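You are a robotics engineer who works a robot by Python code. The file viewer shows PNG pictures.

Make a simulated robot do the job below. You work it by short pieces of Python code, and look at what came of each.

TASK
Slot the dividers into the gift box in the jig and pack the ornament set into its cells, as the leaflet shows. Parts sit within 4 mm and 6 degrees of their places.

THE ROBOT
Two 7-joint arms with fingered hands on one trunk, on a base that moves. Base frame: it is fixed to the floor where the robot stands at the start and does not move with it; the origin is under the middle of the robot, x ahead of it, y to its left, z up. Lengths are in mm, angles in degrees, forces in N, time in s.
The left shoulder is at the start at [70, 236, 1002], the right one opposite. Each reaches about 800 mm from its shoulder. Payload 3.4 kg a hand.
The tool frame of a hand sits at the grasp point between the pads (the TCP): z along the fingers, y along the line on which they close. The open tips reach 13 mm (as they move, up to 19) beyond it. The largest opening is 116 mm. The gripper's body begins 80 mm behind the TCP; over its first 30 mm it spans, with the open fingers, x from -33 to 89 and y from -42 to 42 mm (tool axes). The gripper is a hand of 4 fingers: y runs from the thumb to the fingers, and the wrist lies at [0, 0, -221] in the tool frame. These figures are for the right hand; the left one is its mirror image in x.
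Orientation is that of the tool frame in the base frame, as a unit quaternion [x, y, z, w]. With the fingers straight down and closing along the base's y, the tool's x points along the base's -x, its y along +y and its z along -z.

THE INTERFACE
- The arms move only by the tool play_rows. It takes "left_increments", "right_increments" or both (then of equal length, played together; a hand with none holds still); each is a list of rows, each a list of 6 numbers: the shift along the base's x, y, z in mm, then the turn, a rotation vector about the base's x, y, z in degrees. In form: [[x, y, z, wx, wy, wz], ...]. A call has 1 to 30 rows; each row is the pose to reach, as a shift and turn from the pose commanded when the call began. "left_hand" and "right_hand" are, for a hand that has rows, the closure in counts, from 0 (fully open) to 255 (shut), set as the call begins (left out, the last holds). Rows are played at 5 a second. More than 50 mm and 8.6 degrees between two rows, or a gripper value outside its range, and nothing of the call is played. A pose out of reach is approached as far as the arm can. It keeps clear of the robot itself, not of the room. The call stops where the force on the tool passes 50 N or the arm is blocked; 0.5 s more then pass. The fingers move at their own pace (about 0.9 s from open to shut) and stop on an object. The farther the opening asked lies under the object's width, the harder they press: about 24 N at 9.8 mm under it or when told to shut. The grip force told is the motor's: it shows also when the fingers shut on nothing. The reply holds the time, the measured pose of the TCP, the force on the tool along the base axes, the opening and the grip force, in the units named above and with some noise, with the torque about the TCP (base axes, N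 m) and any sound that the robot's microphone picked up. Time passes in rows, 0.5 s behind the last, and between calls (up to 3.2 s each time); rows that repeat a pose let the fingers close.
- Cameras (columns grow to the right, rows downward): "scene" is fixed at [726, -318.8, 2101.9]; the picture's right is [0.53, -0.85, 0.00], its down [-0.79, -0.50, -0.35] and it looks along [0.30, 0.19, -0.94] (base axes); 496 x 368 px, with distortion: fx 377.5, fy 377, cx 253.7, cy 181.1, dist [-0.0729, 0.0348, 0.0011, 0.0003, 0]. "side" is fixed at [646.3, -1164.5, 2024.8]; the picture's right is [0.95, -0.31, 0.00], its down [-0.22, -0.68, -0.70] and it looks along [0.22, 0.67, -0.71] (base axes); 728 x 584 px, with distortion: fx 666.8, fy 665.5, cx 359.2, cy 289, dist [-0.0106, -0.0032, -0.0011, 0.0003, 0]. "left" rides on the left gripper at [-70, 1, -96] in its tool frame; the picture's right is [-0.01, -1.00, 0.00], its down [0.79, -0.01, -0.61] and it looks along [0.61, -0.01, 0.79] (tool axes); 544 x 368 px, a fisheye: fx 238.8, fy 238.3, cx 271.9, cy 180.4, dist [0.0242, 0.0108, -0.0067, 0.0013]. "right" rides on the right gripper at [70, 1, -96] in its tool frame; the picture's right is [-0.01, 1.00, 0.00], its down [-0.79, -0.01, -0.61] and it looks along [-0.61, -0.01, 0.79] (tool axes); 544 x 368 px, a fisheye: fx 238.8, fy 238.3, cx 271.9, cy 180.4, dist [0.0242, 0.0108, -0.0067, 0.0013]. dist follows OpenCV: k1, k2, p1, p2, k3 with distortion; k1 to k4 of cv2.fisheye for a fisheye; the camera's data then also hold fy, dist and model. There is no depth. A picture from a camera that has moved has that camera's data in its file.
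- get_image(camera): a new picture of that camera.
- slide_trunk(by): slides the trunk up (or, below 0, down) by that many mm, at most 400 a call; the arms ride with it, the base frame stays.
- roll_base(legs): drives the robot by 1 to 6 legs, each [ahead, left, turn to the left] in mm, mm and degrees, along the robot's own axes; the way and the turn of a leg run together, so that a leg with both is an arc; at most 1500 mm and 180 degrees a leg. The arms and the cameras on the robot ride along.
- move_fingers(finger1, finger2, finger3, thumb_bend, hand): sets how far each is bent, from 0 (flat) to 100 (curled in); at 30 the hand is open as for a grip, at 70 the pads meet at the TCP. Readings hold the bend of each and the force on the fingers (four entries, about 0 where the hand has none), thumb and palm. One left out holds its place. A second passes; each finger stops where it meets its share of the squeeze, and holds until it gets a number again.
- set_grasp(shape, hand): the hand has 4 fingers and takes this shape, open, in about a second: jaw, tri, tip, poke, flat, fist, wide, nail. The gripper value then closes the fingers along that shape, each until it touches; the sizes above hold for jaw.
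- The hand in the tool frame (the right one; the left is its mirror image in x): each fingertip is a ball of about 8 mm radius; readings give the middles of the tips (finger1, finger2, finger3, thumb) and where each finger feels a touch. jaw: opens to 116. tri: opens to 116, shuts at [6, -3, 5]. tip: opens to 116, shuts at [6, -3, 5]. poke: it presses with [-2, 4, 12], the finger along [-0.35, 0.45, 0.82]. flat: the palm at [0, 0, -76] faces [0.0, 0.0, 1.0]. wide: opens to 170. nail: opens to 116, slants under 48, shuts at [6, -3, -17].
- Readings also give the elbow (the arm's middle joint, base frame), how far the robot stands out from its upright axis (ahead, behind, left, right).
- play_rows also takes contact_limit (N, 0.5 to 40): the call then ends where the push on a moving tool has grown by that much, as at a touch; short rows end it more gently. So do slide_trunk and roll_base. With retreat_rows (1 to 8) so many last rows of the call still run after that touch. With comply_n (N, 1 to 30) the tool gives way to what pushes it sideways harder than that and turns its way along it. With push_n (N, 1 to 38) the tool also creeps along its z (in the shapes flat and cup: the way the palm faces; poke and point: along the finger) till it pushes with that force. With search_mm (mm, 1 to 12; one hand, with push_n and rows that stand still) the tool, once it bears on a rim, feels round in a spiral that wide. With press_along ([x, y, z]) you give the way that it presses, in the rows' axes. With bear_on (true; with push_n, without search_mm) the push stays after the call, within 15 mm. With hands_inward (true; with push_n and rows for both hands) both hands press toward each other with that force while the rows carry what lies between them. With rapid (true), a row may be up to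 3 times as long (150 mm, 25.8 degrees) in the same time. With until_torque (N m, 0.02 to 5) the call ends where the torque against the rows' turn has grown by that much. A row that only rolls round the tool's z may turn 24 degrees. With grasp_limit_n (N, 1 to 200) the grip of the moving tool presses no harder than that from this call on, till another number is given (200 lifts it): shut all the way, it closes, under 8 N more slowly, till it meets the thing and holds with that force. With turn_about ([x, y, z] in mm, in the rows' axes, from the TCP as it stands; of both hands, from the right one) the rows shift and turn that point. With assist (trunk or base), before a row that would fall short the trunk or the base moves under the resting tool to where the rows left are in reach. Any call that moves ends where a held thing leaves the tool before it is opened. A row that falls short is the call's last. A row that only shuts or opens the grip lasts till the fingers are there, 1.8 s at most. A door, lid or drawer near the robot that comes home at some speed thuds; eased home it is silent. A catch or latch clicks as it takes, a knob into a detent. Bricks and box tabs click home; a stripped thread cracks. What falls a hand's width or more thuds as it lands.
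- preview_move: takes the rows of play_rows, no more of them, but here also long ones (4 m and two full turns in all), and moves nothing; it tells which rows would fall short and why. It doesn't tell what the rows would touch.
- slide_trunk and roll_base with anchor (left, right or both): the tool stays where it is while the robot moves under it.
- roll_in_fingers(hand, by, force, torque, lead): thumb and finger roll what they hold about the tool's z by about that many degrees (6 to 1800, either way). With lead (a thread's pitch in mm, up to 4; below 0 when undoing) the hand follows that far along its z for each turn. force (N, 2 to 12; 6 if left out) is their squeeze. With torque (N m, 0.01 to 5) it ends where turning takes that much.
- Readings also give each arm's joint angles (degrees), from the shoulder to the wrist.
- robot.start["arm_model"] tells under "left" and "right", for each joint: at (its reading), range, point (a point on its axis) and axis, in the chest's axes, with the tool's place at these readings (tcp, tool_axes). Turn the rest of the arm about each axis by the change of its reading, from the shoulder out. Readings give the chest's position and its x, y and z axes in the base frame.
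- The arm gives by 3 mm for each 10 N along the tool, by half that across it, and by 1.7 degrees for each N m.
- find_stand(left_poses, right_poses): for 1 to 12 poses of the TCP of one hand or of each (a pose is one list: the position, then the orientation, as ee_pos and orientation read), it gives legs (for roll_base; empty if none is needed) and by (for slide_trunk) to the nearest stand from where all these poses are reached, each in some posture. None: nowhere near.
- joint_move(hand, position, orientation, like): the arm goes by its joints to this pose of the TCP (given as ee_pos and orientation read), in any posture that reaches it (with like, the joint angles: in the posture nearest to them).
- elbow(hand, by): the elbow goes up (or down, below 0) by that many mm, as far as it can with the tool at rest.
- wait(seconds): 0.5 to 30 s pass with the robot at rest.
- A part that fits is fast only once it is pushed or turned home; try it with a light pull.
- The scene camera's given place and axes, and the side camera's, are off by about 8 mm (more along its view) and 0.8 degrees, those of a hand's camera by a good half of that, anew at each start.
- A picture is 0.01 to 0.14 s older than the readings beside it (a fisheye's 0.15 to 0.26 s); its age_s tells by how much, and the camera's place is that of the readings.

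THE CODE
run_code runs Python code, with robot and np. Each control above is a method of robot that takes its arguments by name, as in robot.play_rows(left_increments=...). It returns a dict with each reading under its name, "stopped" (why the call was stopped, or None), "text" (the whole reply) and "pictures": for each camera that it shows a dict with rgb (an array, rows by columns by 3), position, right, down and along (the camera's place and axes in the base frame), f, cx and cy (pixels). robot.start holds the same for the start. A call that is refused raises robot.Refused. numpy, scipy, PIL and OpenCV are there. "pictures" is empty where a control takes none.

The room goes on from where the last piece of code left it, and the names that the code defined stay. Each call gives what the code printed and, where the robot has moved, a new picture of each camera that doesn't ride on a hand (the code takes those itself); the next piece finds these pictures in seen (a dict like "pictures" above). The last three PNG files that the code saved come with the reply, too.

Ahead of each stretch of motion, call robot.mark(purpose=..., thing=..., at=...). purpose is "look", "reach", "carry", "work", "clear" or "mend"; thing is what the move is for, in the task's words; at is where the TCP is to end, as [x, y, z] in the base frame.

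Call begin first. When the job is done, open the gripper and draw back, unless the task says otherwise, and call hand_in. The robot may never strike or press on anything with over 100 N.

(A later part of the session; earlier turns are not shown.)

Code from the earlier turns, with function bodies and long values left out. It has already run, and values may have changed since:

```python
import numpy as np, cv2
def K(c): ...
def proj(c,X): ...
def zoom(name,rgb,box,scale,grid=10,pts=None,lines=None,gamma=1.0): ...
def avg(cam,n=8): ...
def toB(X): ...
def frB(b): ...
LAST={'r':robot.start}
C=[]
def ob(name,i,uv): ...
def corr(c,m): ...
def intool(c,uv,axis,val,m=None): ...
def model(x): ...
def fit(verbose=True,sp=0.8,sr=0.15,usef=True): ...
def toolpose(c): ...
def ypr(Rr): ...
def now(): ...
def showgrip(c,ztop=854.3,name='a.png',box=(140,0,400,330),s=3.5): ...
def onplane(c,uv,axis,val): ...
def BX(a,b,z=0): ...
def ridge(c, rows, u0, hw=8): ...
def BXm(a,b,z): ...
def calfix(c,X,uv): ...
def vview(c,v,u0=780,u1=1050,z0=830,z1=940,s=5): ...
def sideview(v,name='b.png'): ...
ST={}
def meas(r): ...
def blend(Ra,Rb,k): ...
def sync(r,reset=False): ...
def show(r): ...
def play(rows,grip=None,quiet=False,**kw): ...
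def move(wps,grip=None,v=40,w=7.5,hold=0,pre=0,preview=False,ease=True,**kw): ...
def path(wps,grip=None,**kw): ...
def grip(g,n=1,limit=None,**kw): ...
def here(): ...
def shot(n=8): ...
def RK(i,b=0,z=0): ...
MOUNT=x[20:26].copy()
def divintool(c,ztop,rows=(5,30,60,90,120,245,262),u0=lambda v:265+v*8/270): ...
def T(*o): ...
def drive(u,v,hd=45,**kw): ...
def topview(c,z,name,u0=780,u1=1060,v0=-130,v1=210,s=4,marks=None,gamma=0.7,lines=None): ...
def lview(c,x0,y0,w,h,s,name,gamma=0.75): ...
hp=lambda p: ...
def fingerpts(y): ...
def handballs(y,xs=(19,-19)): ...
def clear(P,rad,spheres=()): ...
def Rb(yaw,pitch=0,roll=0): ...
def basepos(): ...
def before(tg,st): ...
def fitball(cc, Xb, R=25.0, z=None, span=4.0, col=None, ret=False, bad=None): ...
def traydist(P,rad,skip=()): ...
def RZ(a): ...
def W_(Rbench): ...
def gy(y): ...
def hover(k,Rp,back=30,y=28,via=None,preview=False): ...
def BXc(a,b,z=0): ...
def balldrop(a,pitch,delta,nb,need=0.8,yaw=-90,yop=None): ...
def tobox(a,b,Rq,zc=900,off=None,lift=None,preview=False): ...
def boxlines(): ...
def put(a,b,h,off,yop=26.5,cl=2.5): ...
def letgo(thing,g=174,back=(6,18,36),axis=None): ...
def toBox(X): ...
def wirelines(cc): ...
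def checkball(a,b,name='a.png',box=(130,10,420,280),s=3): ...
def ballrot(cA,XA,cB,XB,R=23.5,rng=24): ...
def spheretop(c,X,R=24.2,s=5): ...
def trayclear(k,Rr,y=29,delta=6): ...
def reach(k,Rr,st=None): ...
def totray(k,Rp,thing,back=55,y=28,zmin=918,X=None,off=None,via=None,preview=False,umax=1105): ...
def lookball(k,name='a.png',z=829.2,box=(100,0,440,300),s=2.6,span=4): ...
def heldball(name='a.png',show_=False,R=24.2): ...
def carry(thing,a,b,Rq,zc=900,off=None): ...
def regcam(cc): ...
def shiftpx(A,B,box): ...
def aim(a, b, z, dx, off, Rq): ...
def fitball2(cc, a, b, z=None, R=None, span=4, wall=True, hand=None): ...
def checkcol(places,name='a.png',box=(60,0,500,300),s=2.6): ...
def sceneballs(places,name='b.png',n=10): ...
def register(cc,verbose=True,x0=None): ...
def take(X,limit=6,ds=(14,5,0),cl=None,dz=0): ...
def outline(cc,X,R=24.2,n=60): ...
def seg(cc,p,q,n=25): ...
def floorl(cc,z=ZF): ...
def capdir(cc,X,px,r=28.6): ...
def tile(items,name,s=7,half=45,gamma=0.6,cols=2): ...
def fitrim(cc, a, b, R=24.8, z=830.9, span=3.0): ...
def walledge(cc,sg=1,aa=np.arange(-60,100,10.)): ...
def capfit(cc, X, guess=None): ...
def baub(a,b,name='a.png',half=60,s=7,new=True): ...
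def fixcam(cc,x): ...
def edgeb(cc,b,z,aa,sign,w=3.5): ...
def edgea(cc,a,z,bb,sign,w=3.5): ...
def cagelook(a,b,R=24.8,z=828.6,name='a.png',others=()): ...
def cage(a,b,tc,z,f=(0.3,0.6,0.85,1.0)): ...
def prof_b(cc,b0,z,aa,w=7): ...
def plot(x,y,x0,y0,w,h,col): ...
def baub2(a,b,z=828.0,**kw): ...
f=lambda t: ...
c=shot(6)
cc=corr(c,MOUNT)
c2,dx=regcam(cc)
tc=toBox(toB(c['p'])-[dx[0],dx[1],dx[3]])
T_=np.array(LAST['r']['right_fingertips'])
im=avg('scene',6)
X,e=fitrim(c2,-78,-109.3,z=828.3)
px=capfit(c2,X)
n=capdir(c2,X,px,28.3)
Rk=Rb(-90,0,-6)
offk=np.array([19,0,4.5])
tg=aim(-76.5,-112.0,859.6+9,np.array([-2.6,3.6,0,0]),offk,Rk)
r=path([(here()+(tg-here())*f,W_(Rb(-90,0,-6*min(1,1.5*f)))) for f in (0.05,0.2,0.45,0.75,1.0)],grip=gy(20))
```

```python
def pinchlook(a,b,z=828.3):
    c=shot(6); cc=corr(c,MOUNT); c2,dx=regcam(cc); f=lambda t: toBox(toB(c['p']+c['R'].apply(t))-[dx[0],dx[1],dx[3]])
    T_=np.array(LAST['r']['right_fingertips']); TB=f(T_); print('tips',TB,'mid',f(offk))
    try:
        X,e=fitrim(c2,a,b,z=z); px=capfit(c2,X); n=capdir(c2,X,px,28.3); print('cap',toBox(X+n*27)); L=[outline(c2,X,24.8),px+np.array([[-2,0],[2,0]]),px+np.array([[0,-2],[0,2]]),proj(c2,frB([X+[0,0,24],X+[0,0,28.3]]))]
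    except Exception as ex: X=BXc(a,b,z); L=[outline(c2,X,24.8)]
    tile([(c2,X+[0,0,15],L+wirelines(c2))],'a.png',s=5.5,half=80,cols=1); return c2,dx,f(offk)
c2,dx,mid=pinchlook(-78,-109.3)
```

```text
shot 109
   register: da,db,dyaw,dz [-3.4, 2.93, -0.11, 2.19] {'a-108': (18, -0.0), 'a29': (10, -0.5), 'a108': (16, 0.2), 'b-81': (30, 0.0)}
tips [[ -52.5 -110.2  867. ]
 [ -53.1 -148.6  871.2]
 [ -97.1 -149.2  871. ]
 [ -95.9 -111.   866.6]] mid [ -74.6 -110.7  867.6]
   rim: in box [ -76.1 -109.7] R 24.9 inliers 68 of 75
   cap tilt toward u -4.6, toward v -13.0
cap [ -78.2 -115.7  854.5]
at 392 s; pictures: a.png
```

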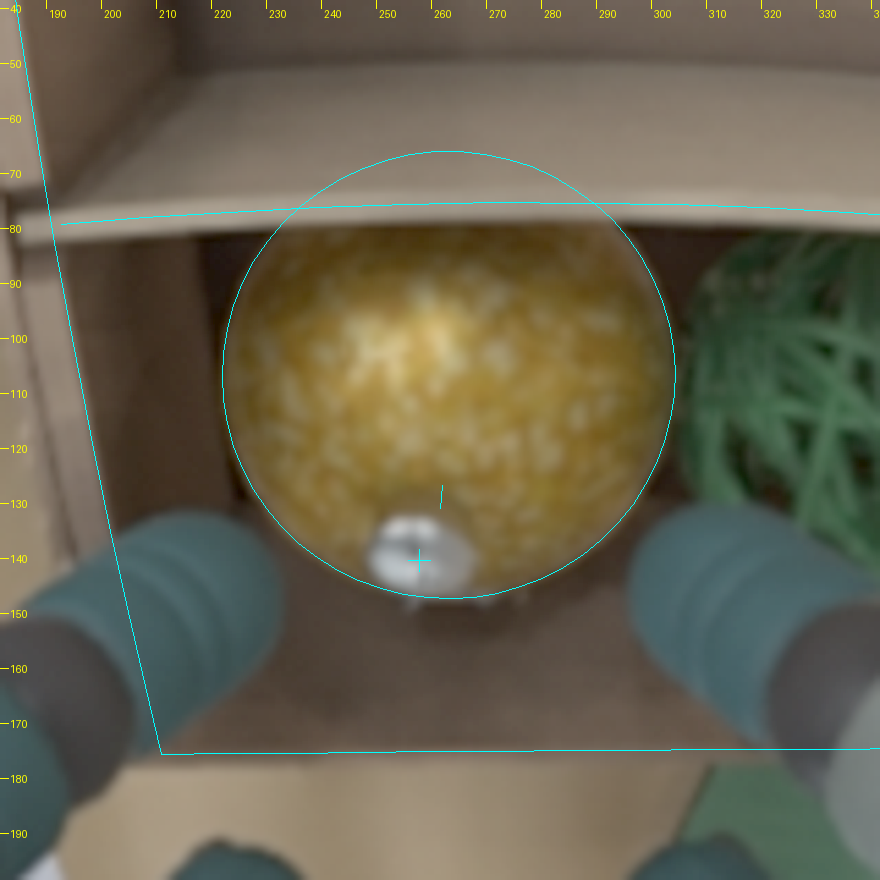

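```python
import inspect
show(LAST['r'])
c2,dx,mid=pinchlook(-76.1,-109.7)
print(dx)
from PIL import Image
Image.fromarray(C[-1]['rgb']).resize((1088,736),Image.LANCZOS).save('b.png')
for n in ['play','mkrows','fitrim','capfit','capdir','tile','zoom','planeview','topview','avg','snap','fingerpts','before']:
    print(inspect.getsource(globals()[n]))
```

```text
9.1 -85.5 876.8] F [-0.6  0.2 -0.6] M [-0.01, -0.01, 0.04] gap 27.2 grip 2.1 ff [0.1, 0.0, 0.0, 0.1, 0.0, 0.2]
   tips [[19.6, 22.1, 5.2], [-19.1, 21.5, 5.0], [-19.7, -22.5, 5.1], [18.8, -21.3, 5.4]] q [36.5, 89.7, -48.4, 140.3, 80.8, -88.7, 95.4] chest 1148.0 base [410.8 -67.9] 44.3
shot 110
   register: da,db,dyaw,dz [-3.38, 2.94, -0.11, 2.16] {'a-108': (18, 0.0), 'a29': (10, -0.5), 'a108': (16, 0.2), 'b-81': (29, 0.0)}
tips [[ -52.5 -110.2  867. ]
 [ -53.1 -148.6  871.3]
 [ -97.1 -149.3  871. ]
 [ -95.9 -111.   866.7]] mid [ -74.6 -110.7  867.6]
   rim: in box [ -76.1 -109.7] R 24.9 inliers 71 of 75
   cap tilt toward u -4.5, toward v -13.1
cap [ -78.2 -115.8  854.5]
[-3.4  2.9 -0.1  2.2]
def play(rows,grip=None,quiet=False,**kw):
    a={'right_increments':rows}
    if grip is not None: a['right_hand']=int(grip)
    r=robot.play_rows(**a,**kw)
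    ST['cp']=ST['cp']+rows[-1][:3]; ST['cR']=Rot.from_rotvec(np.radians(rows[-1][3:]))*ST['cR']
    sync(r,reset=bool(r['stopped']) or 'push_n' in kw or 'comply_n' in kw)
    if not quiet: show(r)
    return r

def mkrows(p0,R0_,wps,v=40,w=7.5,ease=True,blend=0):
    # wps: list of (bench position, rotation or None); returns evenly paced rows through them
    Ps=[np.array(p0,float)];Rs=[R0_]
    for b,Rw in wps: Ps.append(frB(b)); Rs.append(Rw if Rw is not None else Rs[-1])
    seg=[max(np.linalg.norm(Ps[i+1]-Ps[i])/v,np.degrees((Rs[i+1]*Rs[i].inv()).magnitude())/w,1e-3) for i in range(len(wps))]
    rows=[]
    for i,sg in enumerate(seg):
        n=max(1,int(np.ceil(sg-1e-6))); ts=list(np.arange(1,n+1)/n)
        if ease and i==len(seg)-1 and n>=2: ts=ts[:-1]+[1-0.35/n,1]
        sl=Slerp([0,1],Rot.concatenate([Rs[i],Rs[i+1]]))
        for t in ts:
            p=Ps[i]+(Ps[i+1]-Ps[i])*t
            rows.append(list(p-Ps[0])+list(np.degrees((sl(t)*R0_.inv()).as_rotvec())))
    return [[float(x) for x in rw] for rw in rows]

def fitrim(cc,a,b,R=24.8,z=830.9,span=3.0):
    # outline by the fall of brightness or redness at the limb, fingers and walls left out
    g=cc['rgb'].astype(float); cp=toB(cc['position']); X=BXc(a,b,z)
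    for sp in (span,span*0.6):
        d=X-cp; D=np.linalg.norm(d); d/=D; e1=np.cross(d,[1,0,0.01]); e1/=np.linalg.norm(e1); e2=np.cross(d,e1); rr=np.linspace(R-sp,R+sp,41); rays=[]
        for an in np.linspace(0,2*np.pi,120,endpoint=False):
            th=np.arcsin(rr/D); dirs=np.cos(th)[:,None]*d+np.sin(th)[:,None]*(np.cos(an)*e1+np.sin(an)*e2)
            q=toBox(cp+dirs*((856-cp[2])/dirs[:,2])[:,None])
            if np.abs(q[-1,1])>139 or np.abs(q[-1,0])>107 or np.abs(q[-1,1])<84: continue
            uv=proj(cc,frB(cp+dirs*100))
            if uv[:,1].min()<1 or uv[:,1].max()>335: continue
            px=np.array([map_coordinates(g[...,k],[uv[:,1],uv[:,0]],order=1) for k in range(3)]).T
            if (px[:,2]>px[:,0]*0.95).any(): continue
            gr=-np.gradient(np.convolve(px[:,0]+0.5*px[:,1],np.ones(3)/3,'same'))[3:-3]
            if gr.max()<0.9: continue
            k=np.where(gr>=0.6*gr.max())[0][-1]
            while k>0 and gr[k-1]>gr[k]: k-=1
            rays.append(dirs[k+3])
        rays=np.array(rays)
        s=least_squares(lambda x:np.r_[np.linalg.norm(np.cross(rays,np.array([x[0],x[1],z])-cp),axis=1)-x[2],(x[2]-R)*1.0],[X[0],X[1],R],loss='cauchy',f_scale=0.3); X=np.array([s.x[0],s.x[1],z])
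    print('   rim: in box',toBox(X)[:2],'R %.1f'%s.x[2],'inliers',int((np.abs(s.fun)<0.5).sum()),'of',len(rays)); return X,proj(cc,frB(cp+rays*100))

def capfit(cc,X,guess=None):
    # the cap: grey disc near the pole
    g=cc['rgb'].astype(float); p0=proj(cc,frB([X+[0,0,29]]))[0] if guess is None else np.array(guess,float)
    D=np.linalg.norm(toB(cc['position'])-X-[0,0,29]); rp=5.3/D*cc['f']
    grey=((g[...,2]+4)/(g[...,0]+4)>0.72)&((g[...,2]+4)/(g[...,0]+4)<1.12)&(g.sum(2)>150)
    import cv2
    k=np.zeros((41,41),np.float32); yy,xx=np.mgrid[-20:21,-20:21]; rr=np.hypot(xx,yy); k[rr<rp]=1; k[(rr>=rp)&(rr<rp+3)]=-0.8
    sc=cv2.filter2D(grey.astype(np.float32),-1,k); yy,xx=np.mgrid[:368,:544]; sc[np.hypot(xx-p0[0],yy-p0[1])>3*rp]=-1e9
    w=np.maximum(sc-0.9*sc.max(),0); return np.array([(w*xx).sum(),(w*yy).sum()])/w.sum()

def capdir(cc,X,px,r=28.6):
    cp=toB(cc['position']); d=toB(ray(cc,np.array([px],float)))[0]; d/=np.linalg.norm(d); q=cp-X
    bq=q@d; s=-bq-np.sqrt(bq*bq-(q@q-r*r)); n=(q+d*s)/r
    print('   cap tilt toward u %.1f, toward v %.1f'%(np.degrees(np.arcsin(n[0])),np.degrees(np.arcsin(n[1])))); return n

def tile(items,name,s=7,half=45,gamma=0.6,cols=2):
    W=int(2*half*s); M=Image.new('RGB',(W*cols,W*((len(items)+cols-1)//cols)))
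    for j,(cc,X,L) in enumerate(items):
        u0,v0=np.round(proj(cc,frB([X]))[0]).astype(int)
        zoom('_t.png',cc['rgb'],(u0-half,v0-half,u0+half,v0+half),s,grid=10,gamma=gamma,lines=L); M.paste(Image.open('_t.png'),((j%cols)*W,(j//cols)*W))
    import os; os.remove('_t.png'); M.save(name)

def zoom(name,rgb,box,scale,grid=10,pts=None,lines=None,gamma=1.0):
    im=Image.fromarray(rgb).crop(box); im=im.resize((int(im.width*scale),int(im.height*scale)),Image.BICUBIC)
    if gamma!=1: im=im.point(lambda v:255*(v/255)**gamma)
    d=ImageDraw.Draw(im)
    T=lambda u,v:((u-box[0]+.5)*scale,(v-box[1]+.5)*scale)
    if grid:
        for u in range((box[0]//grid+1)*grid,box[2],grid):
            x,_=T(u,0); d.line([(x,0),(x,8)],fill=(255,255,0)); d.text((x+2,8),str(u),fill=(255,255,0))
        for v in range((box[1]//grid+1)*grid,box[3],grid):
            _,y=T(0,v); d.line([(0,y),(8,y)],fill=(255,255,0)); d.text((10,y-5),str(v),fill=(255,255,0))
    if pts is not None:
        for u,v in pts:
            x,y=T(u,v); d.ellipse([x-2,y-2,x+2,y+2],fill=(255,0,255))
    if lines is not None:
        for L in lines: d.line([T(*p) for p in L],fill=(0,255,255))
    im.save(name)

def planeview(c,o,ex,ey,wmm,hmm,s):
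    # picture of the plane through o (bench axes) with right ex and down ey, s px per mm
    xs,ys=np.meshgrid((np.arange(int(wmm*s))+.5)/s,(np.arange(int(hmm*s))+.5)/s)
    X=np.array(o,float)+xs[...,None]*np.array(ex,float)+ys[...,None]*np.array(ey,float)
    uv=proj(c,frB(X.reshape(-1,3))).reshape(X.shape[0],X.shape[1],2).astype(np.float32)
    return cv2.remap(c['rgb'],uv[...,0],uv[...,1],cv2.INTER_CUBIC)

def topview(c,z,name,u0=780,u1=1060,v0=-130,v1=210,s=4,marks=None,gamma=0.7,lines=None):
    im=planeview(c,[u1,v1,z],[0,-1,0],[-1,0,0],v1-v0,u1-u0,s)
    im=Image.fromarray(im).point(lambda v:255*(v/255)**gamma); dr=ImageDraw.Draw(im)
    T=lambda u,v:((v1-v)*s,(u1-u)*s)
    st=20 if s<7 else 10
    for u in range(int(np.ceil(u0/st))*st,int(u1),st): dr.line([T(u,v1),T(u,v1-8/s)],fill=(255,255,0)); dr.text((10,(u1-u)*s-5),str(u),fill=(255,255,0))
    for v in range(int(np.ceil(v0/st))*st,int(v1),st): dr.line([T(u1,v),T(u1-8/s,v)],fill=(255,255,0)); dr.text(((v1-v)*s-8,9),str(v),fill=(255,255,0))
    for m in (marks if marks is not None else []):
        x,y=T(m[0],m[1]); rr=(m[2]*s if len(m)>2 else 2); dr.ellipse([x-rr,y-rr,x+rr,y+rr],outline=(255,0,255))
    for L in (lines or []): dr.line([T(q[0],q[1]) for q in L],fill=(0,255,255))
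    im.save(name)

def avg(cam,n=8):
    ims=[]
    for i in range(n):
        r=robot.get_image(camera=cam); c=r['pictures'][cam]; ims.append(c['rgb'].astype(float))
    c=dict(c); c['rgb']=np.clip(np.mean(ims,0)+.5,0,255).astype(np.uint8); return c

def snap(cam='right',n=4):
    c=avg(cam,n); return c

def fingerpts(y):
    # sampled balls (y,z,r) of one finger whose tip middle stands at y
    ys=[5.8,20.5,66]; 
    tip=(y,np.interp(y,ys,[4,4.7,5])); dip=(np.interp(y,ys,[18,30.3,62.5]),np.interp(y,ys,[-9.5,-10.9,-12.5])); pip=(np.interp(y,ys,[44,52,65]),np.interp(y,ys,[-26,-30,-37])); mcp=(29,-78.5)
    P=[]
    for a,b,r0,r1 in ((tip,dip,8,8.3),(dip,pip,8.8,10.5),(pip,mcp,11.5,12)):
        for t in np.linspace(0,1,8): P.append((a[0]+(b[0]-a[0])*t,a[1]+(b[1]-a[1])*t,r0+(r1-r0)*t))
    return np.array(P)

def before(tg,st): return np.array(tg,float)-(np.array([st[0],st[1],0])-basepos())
at 392 s; pictures: a.png, b.png
```

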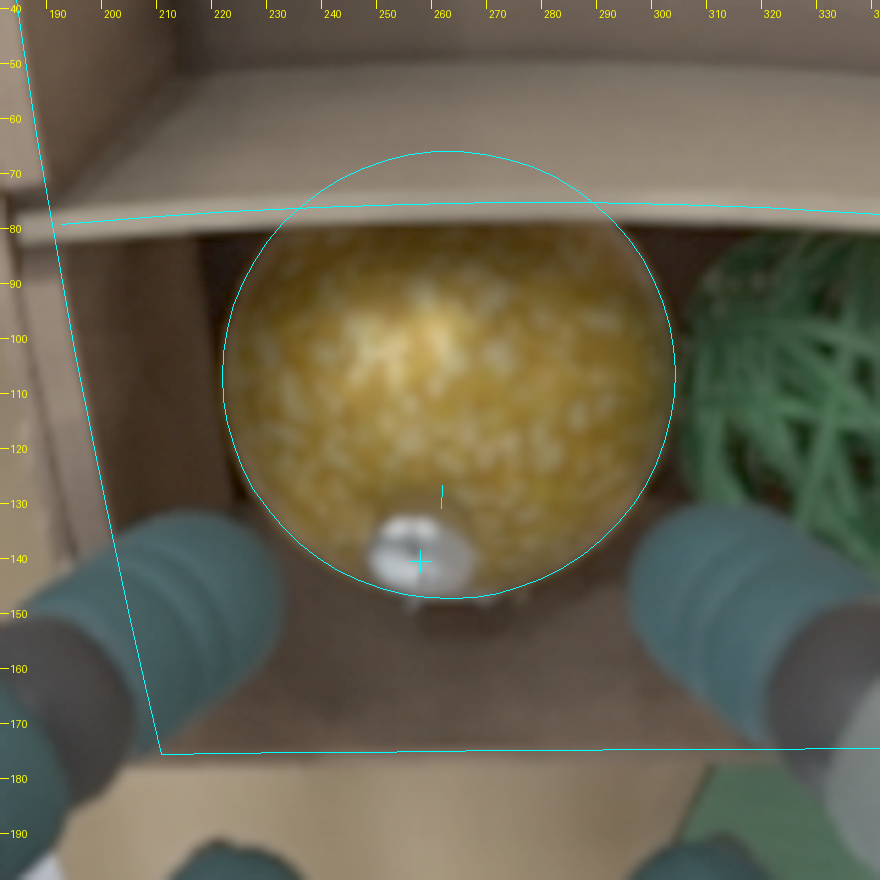

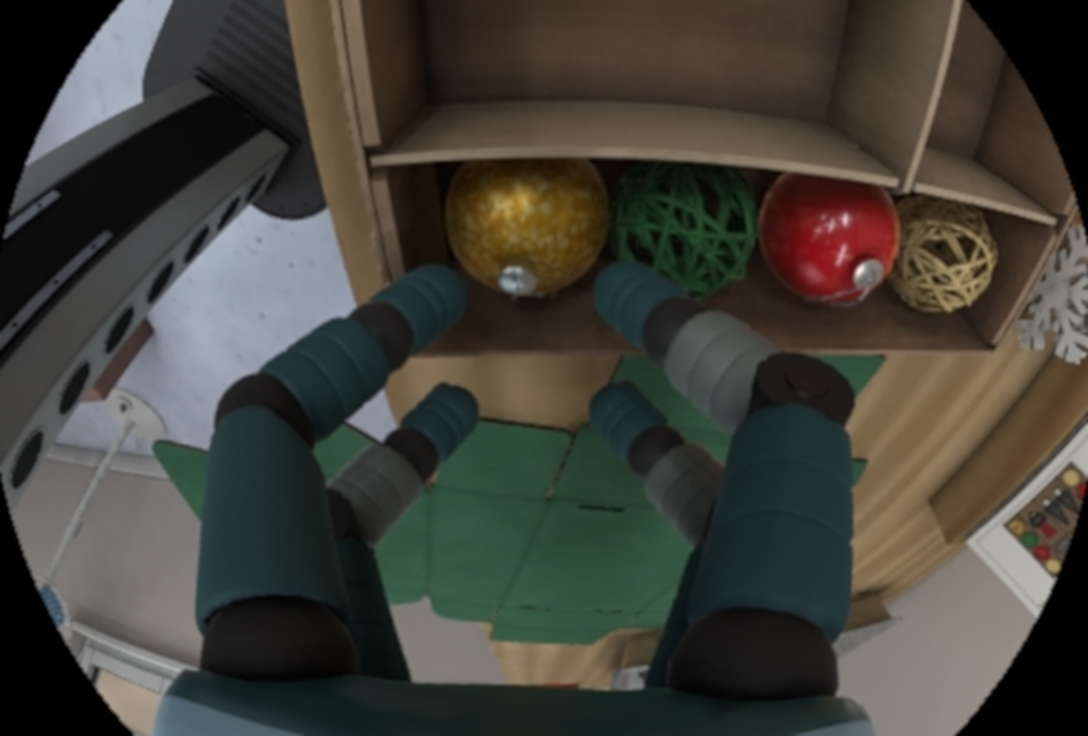

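```python
Rk0=Rk
Rk=Rb(-90,3,-6)
h=here(); m0=h+Rk0.apply(offk)      # commanded mid
d=np.array([-77.2,-116.5,860.3])-mid
tg=m0+d-Rk.apply(offk)
print(d,tg, ypr(W_(Rk)))
rows=[(h+(tg-h)*np.array([k,k,k*k]),blend(W_(Rk0),W_(Rk),k)) for k in (0.45,0.8,1.0)]
rr=[[float(x) for x in list(frB(b)-ST['cp'])+list(np.degrees((Rw*ST['cR'].inv()).as_rotvec()))] for b,Rw in rows]
pv=robot.preview_move(right_increments=rr)['text']; print(pv)
```

```text
[-2.6 -5.8 -7.3] [835.2 -91.7 868.3] [-90.0, 3.0, -6.0]
every row is in reach
right fingertips at the last pose, as now bent (base frame): [[851.0, 127.0, 862.0], [860.0, 90.0, 866.0], [817.0, 79.0, 864.0], [809.0, 116.0, 860.0]]
at 392 s; pictures: scene, side
```

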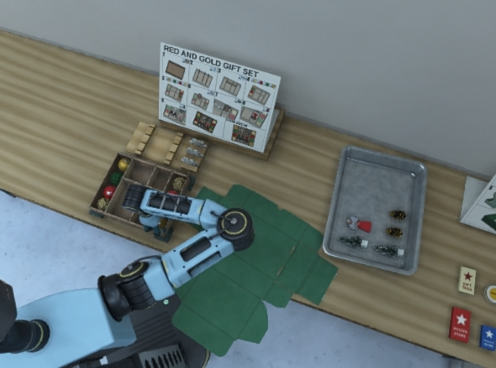

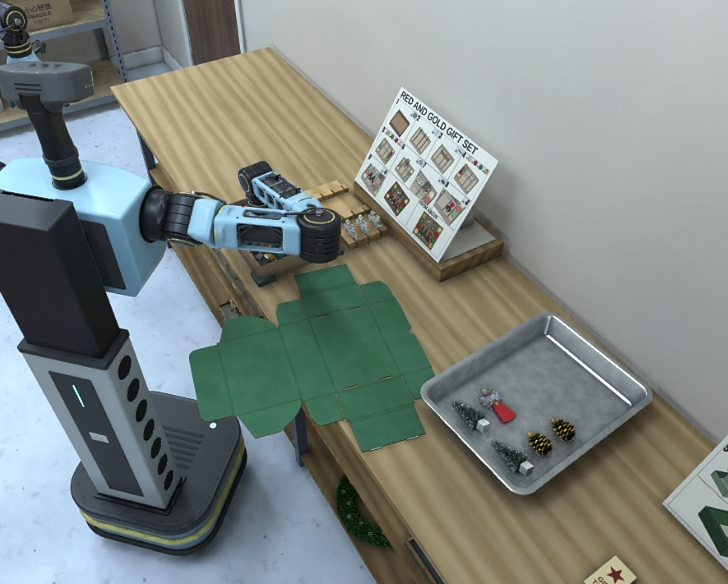

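```python
robot.mark(purpose='mend',thing='gold bauble',at=frB(tg).tolist())
r=path(rows,grip=gy(17))
```

```text
t 393.5 stop None | est [834.4 -91.  867.6] [-90.07, 2.95, -6.11] meas [834.1 -90.7 867.3] F [-0.5 -0.1 -1. ] M [0.02, -0.0, 0.01] gap 16.8 grip 0.1 ff [0.0, 0.0, 0.1, 0.0, 0.0, 0.0]
   tips [[19.1, 17.2, 4.3], [-18.8, 17.2, 4.5], [-19.1, -16.5, 5.2], [19.2, -17.6, 5.1]] q [35.0, 91.0, -49.7, 143.1, 76.4, -87.1, 98.0] chest 1148.0 base [410.8 -67.9] 44.3
at 394 s; pictures: scene, side
```

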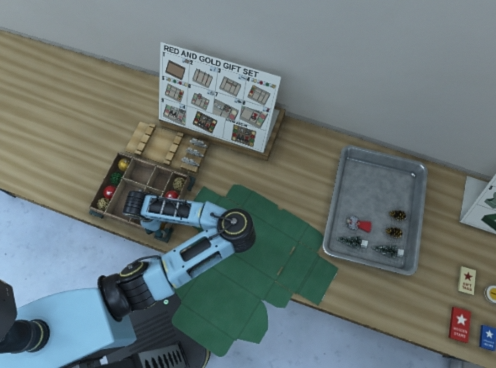

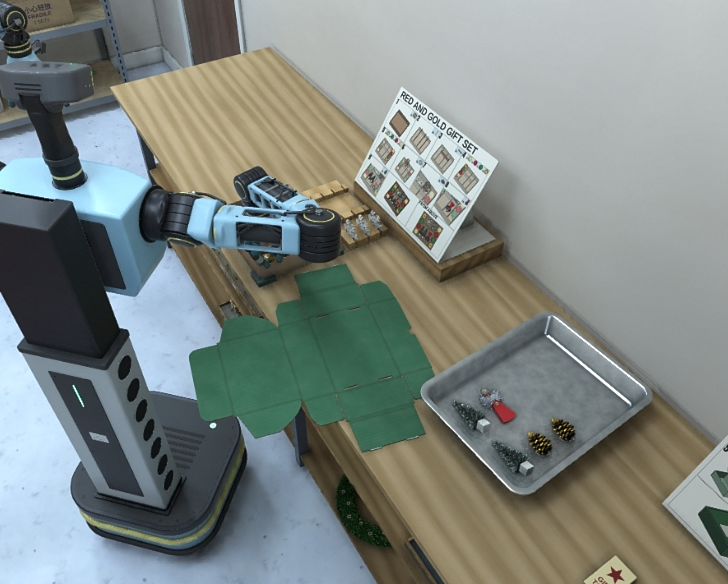

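```python
c2,dx,mid=pinchlook(-76.1,-109.7)
```

```text
shot 111
   register: da,db,dyaw,dz [-3.13, 3.63, -0.06, 2.07] {'a-108': (17, 0.0), 'a29': (8, -0.0), 'b-81': (28, -0.0)}
tips [[ -61.6 -116.5  860.1]
 [ -61.6 -154.2  863.9]
 [ -95.3 -154.7  861.5]
 [ -96.3 -116.7  857.5]] mid [ -78.8 -116.7  859. ]
   rim: in box [ -76.3 -109.7] R 24.8 inliers 54 of 55
   cap tilt toward u -4.6, toward v -11.7
cap [ -78.5 -115.2  854.6]
at 394 s; pictures: a.png
```

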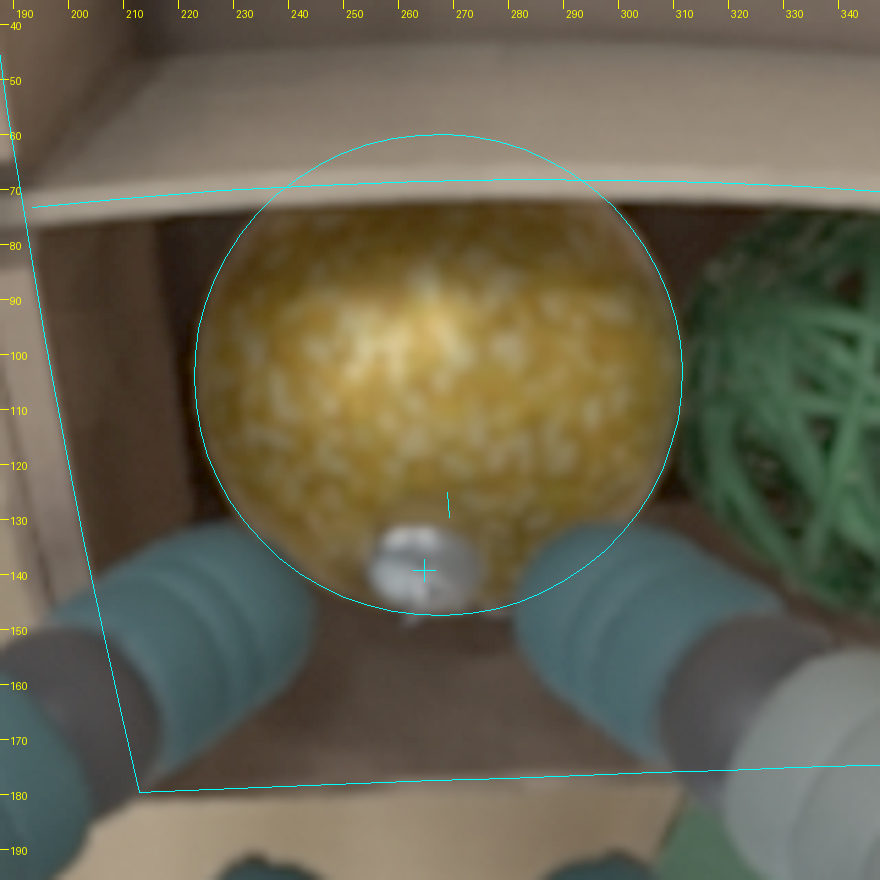

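```python
c=C[-1]; cc=corr(c,MOUNT)
print(proj(cc,[c['p']+c['R'].apply(t) for t in c['tips']]))
h=here(); d=np.array([0.6,0.9,-1.8])
r=path([(h+d*0.7,W_(Rk)),(h+d,W_(Rk))],quiet=True)
r=grip(215+20,3,limit=5); print(r.get('right_touch'))
```

```text
[[300.8 145.1]
 [296.6 203.4]
 [237.8 203.2]
 [228.2 144.8]]
t 396.3 stop None | est [835.4 -90.  866.3] [-90.09, 2.97, -6.13] meas [835.4 -89.8 866.3] F [0.2 0.1 0.8] M [0.03, 0.0, 0.0] gap 8.4 grip 1.0 ff [0.9, 0.1, 0.1, 0.1, 0.8, 0.1]
   tips [[18.6, 10.5, 3.4], [-19.1, 10.5, 3.0], [-18.9, -10.2, 3.7], [18.8, -11.9, 3.8]] q [34.9, 90.5, -49.8, 142.7, 76.1, -87.2, 97.9] chest 1148.0 base [410.8 -67.9] 44.3
[[18.2, 4.7, 6.8], None, None, [18.3, -5.5, 7.0]]
at 396 s; pictures: scene, side
```

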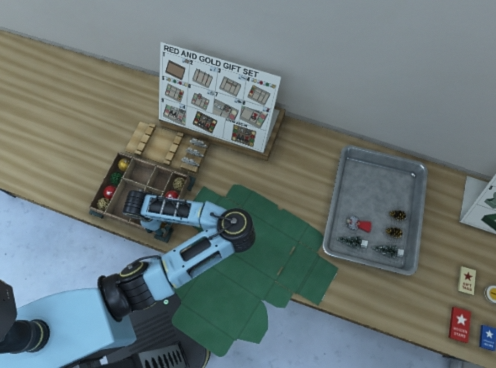

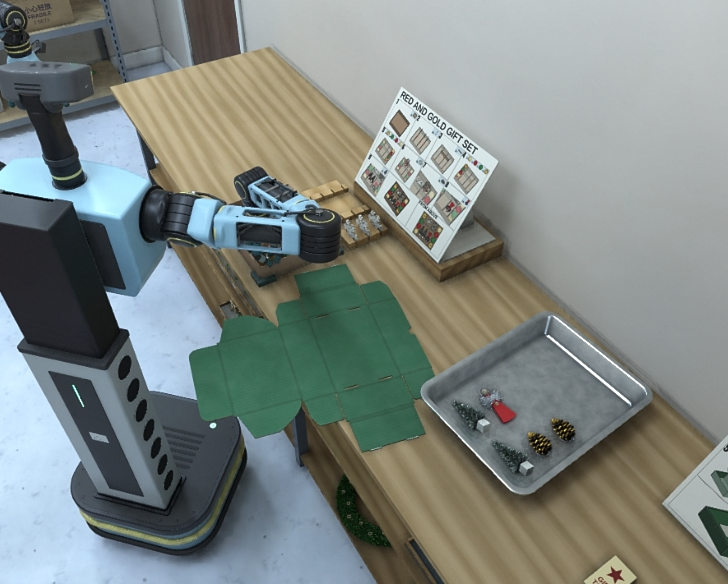

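```python
c2,dx,mid=pinchlook(-76.1,-109.7)
```

```text
shot 112
   register: da,db,dyaw,dz [-3.48, 3.44, 0.0, 2.05] {'a-108': (19, 0.0), 'a29': (8, -0.0), 'b-81': (29, -0.0)}
tips [[ -67.  -115.8  859.4]
 [ -67.1 -153.2  863.8]
 [ -87.7 -153.2  862. ]
 [ -89.4 -115.7  857.8]] mid [ -77.4 -115.5  857.7]
   rim: in box [ -76.  -109.9] R 24.9 inliers 48 of 47
   cap tilt toward u -4.9, toward v -11.2
cap [ -78.3 -115.2  854.7]
at 396 s; pictures: a.png
```

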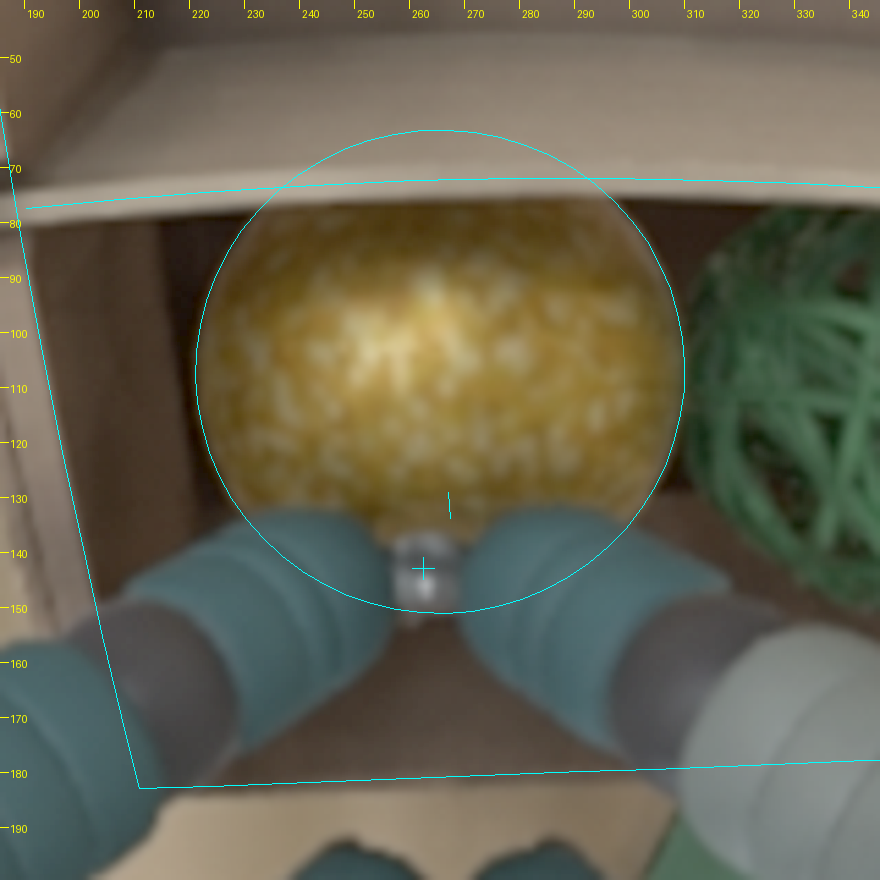

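```python
h=here(); d=np.array([0.15,0.3,-2.0])
r=path([(h+d*0.5,W_(Rk)),(h+d,W_(Rk)),(h+d,W_(Rk))]); print(r.get('right_touch'))
```

```text
t 397.1 stop None | est [835.6 -90.  864.8] [-90.11, 2.98, -6.12] meas [835.7 -90.1 865.1] F [-0.   0.4  0.3] M [0.0, 0.0, 0.0] gap 8.4 grip 1.2 ff [0.4, 0.1, 0.1, 0.0, 0.8, 0.1]
   tips [[18.9, 11.1, 4.3], [-19.8, 11.5, 3.5], [-19.2, -10.9, 4.6], [18.8, -11.9, 3.8]] q [34.7, 90.5, -49.9, 142.4, 75.9, -86.9, 97.7] chest 1148.0 base [410.8 -67.9] 44.3
[[16.2, 4.8, 6.2], None, None, [20.0, -9.2, 10.3]]
at 397 s; pictures: scene, side
```

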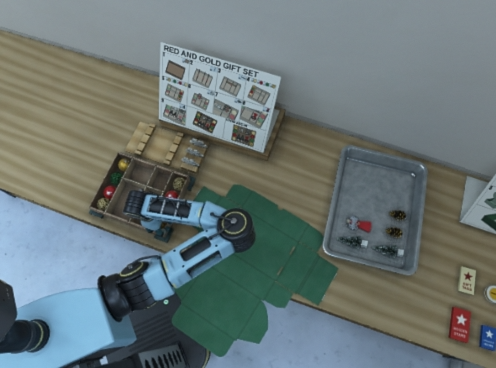

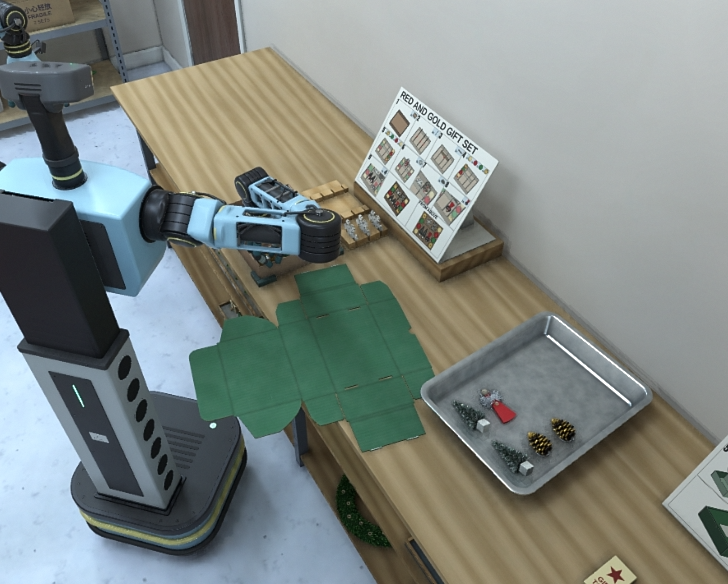

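```python
c2,dx,mid=pinchlook(-76.1,-109.7)
```

```text
shot 113
   register: da,db,dyaw,dz [-4.23, 3.92, -0.02, 2.25] {'a-108': (17, -0.0), 'a29': (8, -0.0), 'b-81': (27, 0.0)}
tips [[ -65.4 -116.1  856.8]
 [ -65.1 -154.5  861.8]
 [ -87.4 -154.1  859.5]
 [ -88.4 -116.2  856.2]] mid [ -76.5 -116.1  856.1]
   rim: in box [ -75.5 -110.8] R 24.8 inliers 43 of 46
   cap tilt toward u -3.6, toward v -14.4
cap [ -77.1 -117.5  854.4]
at 397 s; pictures: a.png
```

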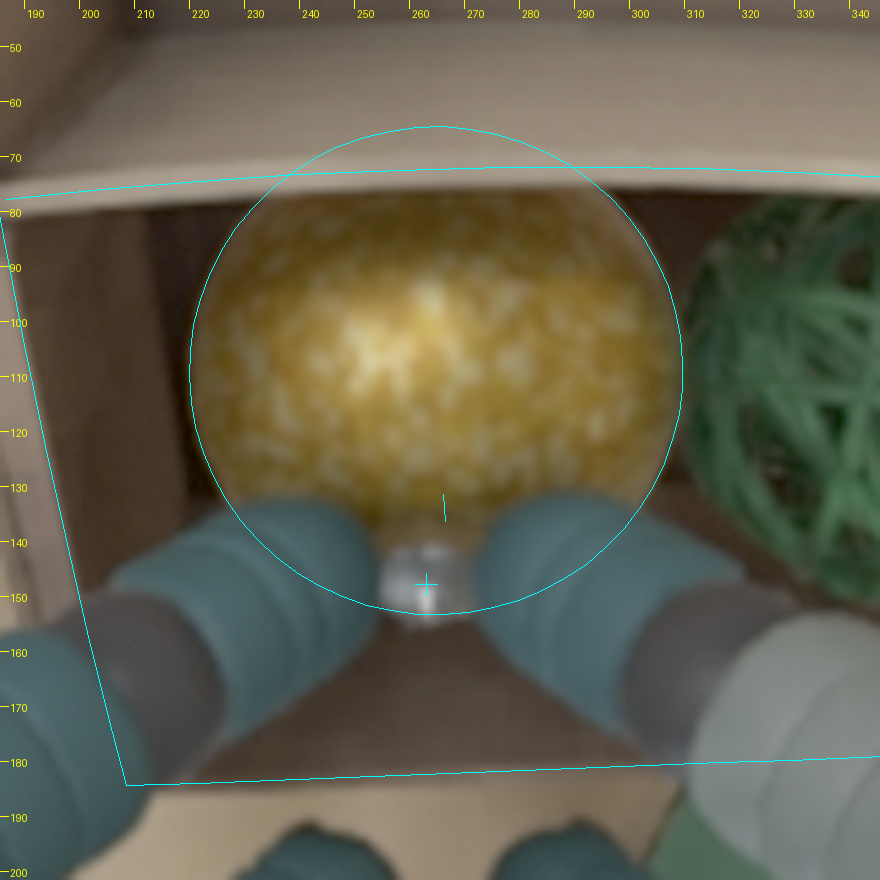

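```python
h=here(); d=np.array([-0.5,-1.8,-0.3])
r=path([(h,W_(Rk)),(h,W_(Rk)),(h+d*0.6,W_(Rk)),(h+d,W_(Rk))],grip=gy(16)); print(r.get('right_touch'))
```

```text
t 398.1 stop None | est [835.5 -90.9 864. ] [-90.07, 2.96, -6.11] meas [835.6 -90.6 864. ] F [ 0.  -0.4 -1. ] M [-0.05, 0.01, 0.02] gap 16.4 grip 0.1 ff [0.0, 0.0, 0.0, 0.0, 0.0, 0.1]
   tips [[19.7, 14.4, 3.3], [-18.5, 15.9, 3.6], [-19.0, -16.0, 4.1], [18.6, -15.7, 4.1]] q [34.6, 90.7, -50.1, 142.7, 75.7, -86.7, 97.9] chest 1148.0 base [410.8 -67.9] 44.3
None
at 398 s; pictures: scene, side
```

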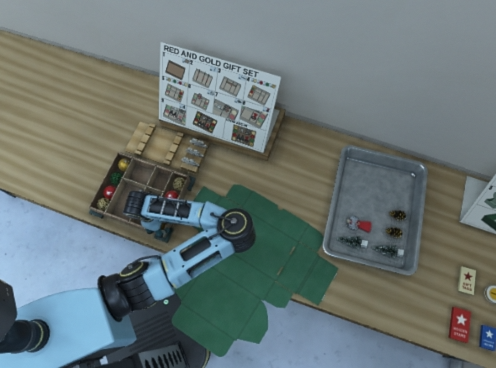

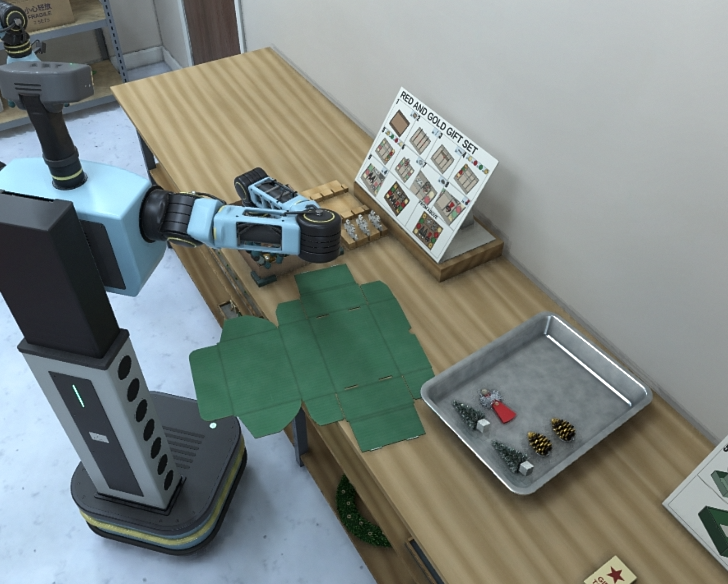

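```python
c2,dx,mid=pinchlook(-76.1,-109.7)
```

```text
shot 114
   register: da,db,dyaw,dz [-3.98, 3.21, -0.01, 2.02] {'a-108': (17, 0.0), 'a29': (8, 0.0), 'b-81': (27, -0.0)}
tips [[ -62.6 -115.3  857.4]
 [ -61.1 -153.4  861.2]
 [ -92.9 -154.   859.1]
 [ -92.6 -116.7  855.1]] mid [ -76.9 -116.2  855.5]
   rim: in box [ -76.4 -111.1] R 24.8 inliers 48 of 51
   cap tilt toward u -4.6, toward v -15.2
cap [ -78.6 -118.2  854.3]
at 398 s; pictures: a.png
```

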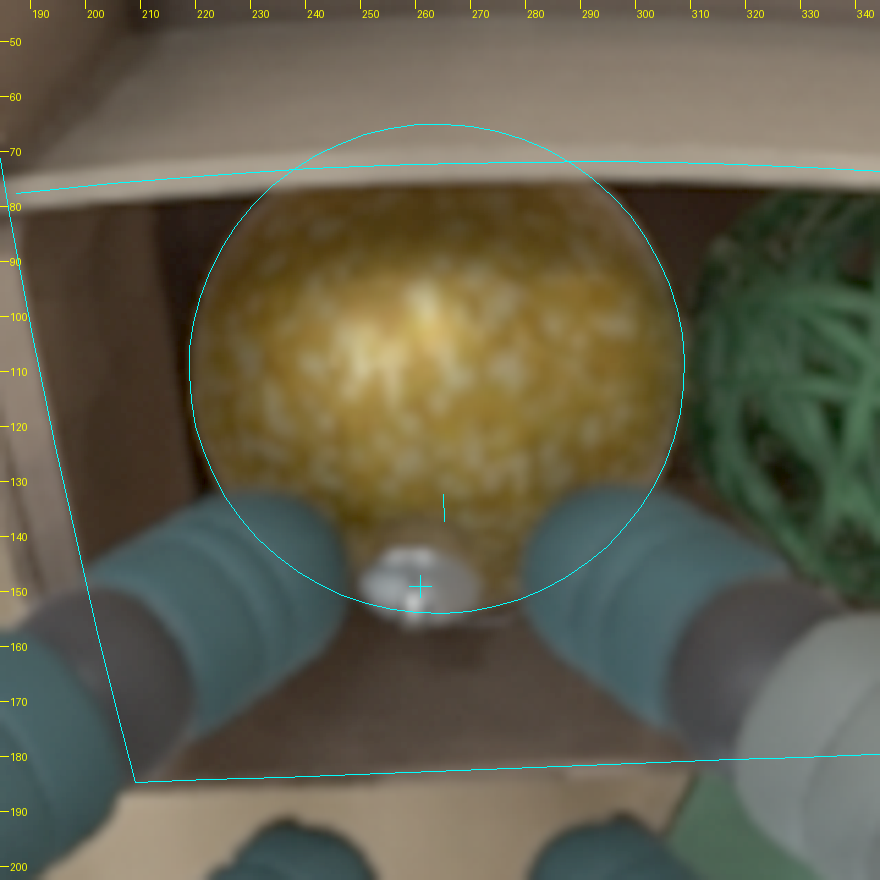

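```python
h=here(); d=np.array([-0.8,-2.4,0.0])
r=path([(h+d*0.6,W_(Rk)),(h+d,W_(Rk))]); print(r.get('right_touch'))
```

```text
t 398.9 stop None | est [834.1 -94.1 863.6] [-89.64, 2.89, -5.75] meas [833.9 -94.2 863.4] F [-0.  -0.9 -0.7] M [0.03, 0.0, 0.0] gap 17.3 grip 0.1 ff [0.0, 0.0, 0.0, 0.1, 0.1, 0.1]
   tips [[19.1, 15.9, 3.4], [-18.5, 15.9, 3.6], [-19.0, -16.0, 4.1], [18.6, -15.7, 4.1]] q [34.2, 92.5, -50.4, 143.3, 76.0, -84.7, 96.9] chest 1148.0 base [410.8 -67.9] 44.3
None
at 399 s; pictures: scene, side
```

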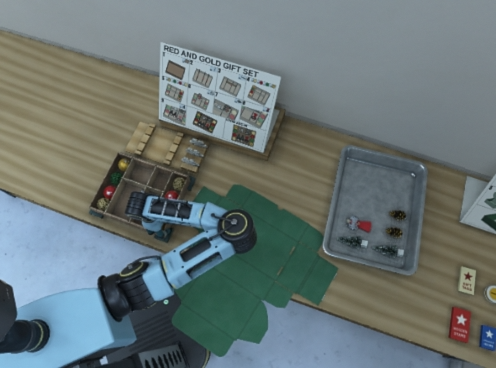

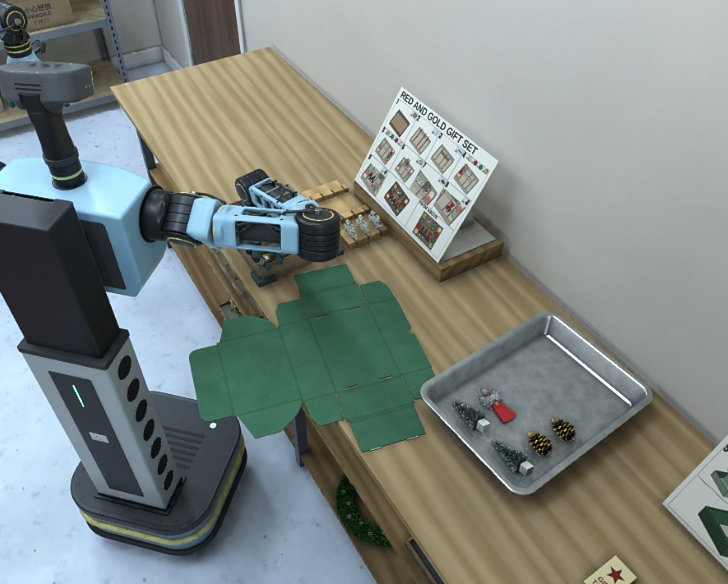

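```python
c2,dx,mid=pinchlook(-76.1,-111)
```

```text
shot 115
   register: da,db,dyaw,dz [-3.6, 2.77, -0.09, 2.32] {'a-108': (16, -0.0), 'a29': (7, 0.0), 'b-81': (29, 0.0)}
tips [[ -62.9 -118.5  856.8]
 [ -62.7 -155.9  860.4]
 [ -94.5 -156.8  858.3]
 [ -94.5 -119.4  854.6]] mid [ -78.8 -118.9  854.9]
   rim: in box [ -76.4 -111.3] R 24.8 inliers 49 of 55
   cap tilt toward u -5.0, toward v -15.0
cap [ -78.7 -118.3  854.3]
at 399 s; pictures: a.png
```

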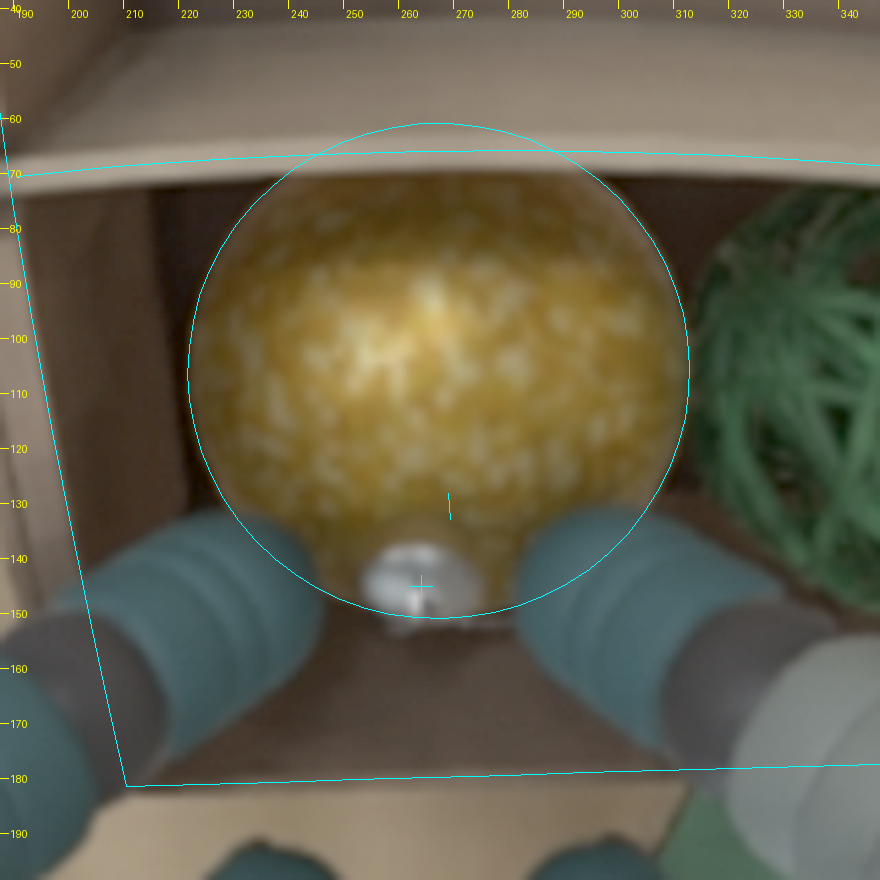

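```python
r=grip(255,3,limit=6); print(r.get('right_touch'))
```

```text
t 400.6 stop None | est [834.2 -93.9 864.1] [-89.64, 2.85, -5.74] meas [834.2 -93.9 864.2] F [-0.6  0.4  1.6] M [0.05, 0.03, -0.02] gap 3.9 grip 4.9 ff [3.4, 0.1, 0.0, 0.0, 3.6, 0.0]
   tips [[18.9, 11.9, 4.0], [-19.1, 6.1, 3.9], [-18.8, -6.5, 4.1], [18.7, -9.8, 4.1]] q [34.3, 92.5, -50.3, 143.4, 76.2, -84.8, 96.9] chest 1148.0 base [410.8 -67.9] 44.3
[[20.6, 8.5, 7.8], None, None, [20.2, -7.2, 9.0]]
at 401 s; pictures: scene, side
```

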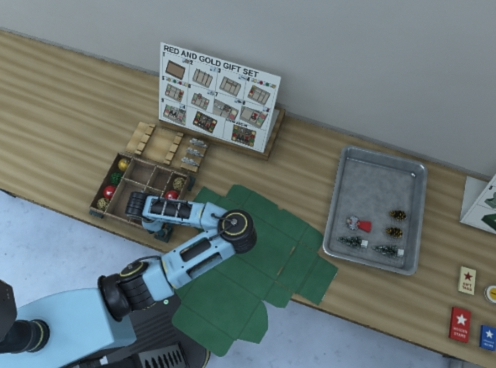

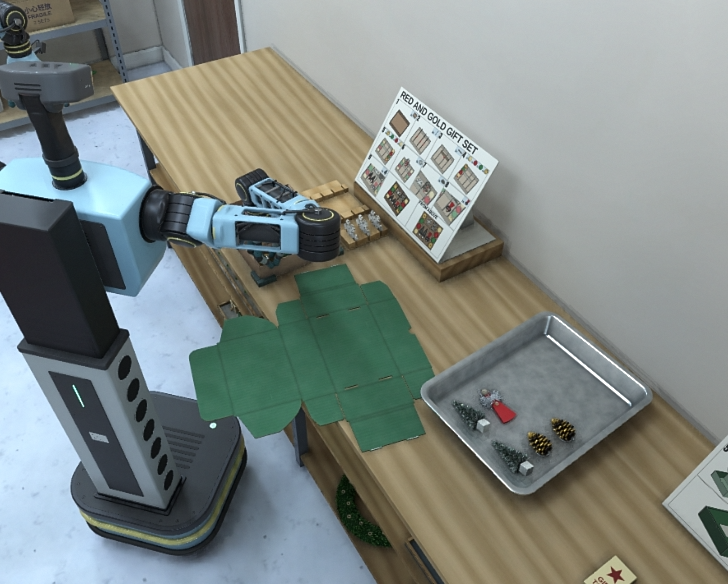

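```python
c2,dx,mid=pinchlook(-76.1,-111)
```

```text
shot 116
   register: da,db,dyaw,dz [-3.28, 3.84, -0.09, 2.05] {'a-108': (16, 0.0), 'a29': (7, -0.0), 'b-81': (27, 0.0)}
tips [[ -67.1 -119.7  856.7]
 [ -72.7 -157.6  860.4]
 [ -85.3 -157.5  859.5]
 [ -88.8 -120.2  855.6]] mid [ -79.  -119.8  855.7]
   rim: in box [ -76.4 -111.1] R 24.8 inliers 51 of 52
   cap tilt toward u -3.7, toward v -13.4
cap [ -78.1 -117.4  854.5]
at 401 s; pictures: a.png
```

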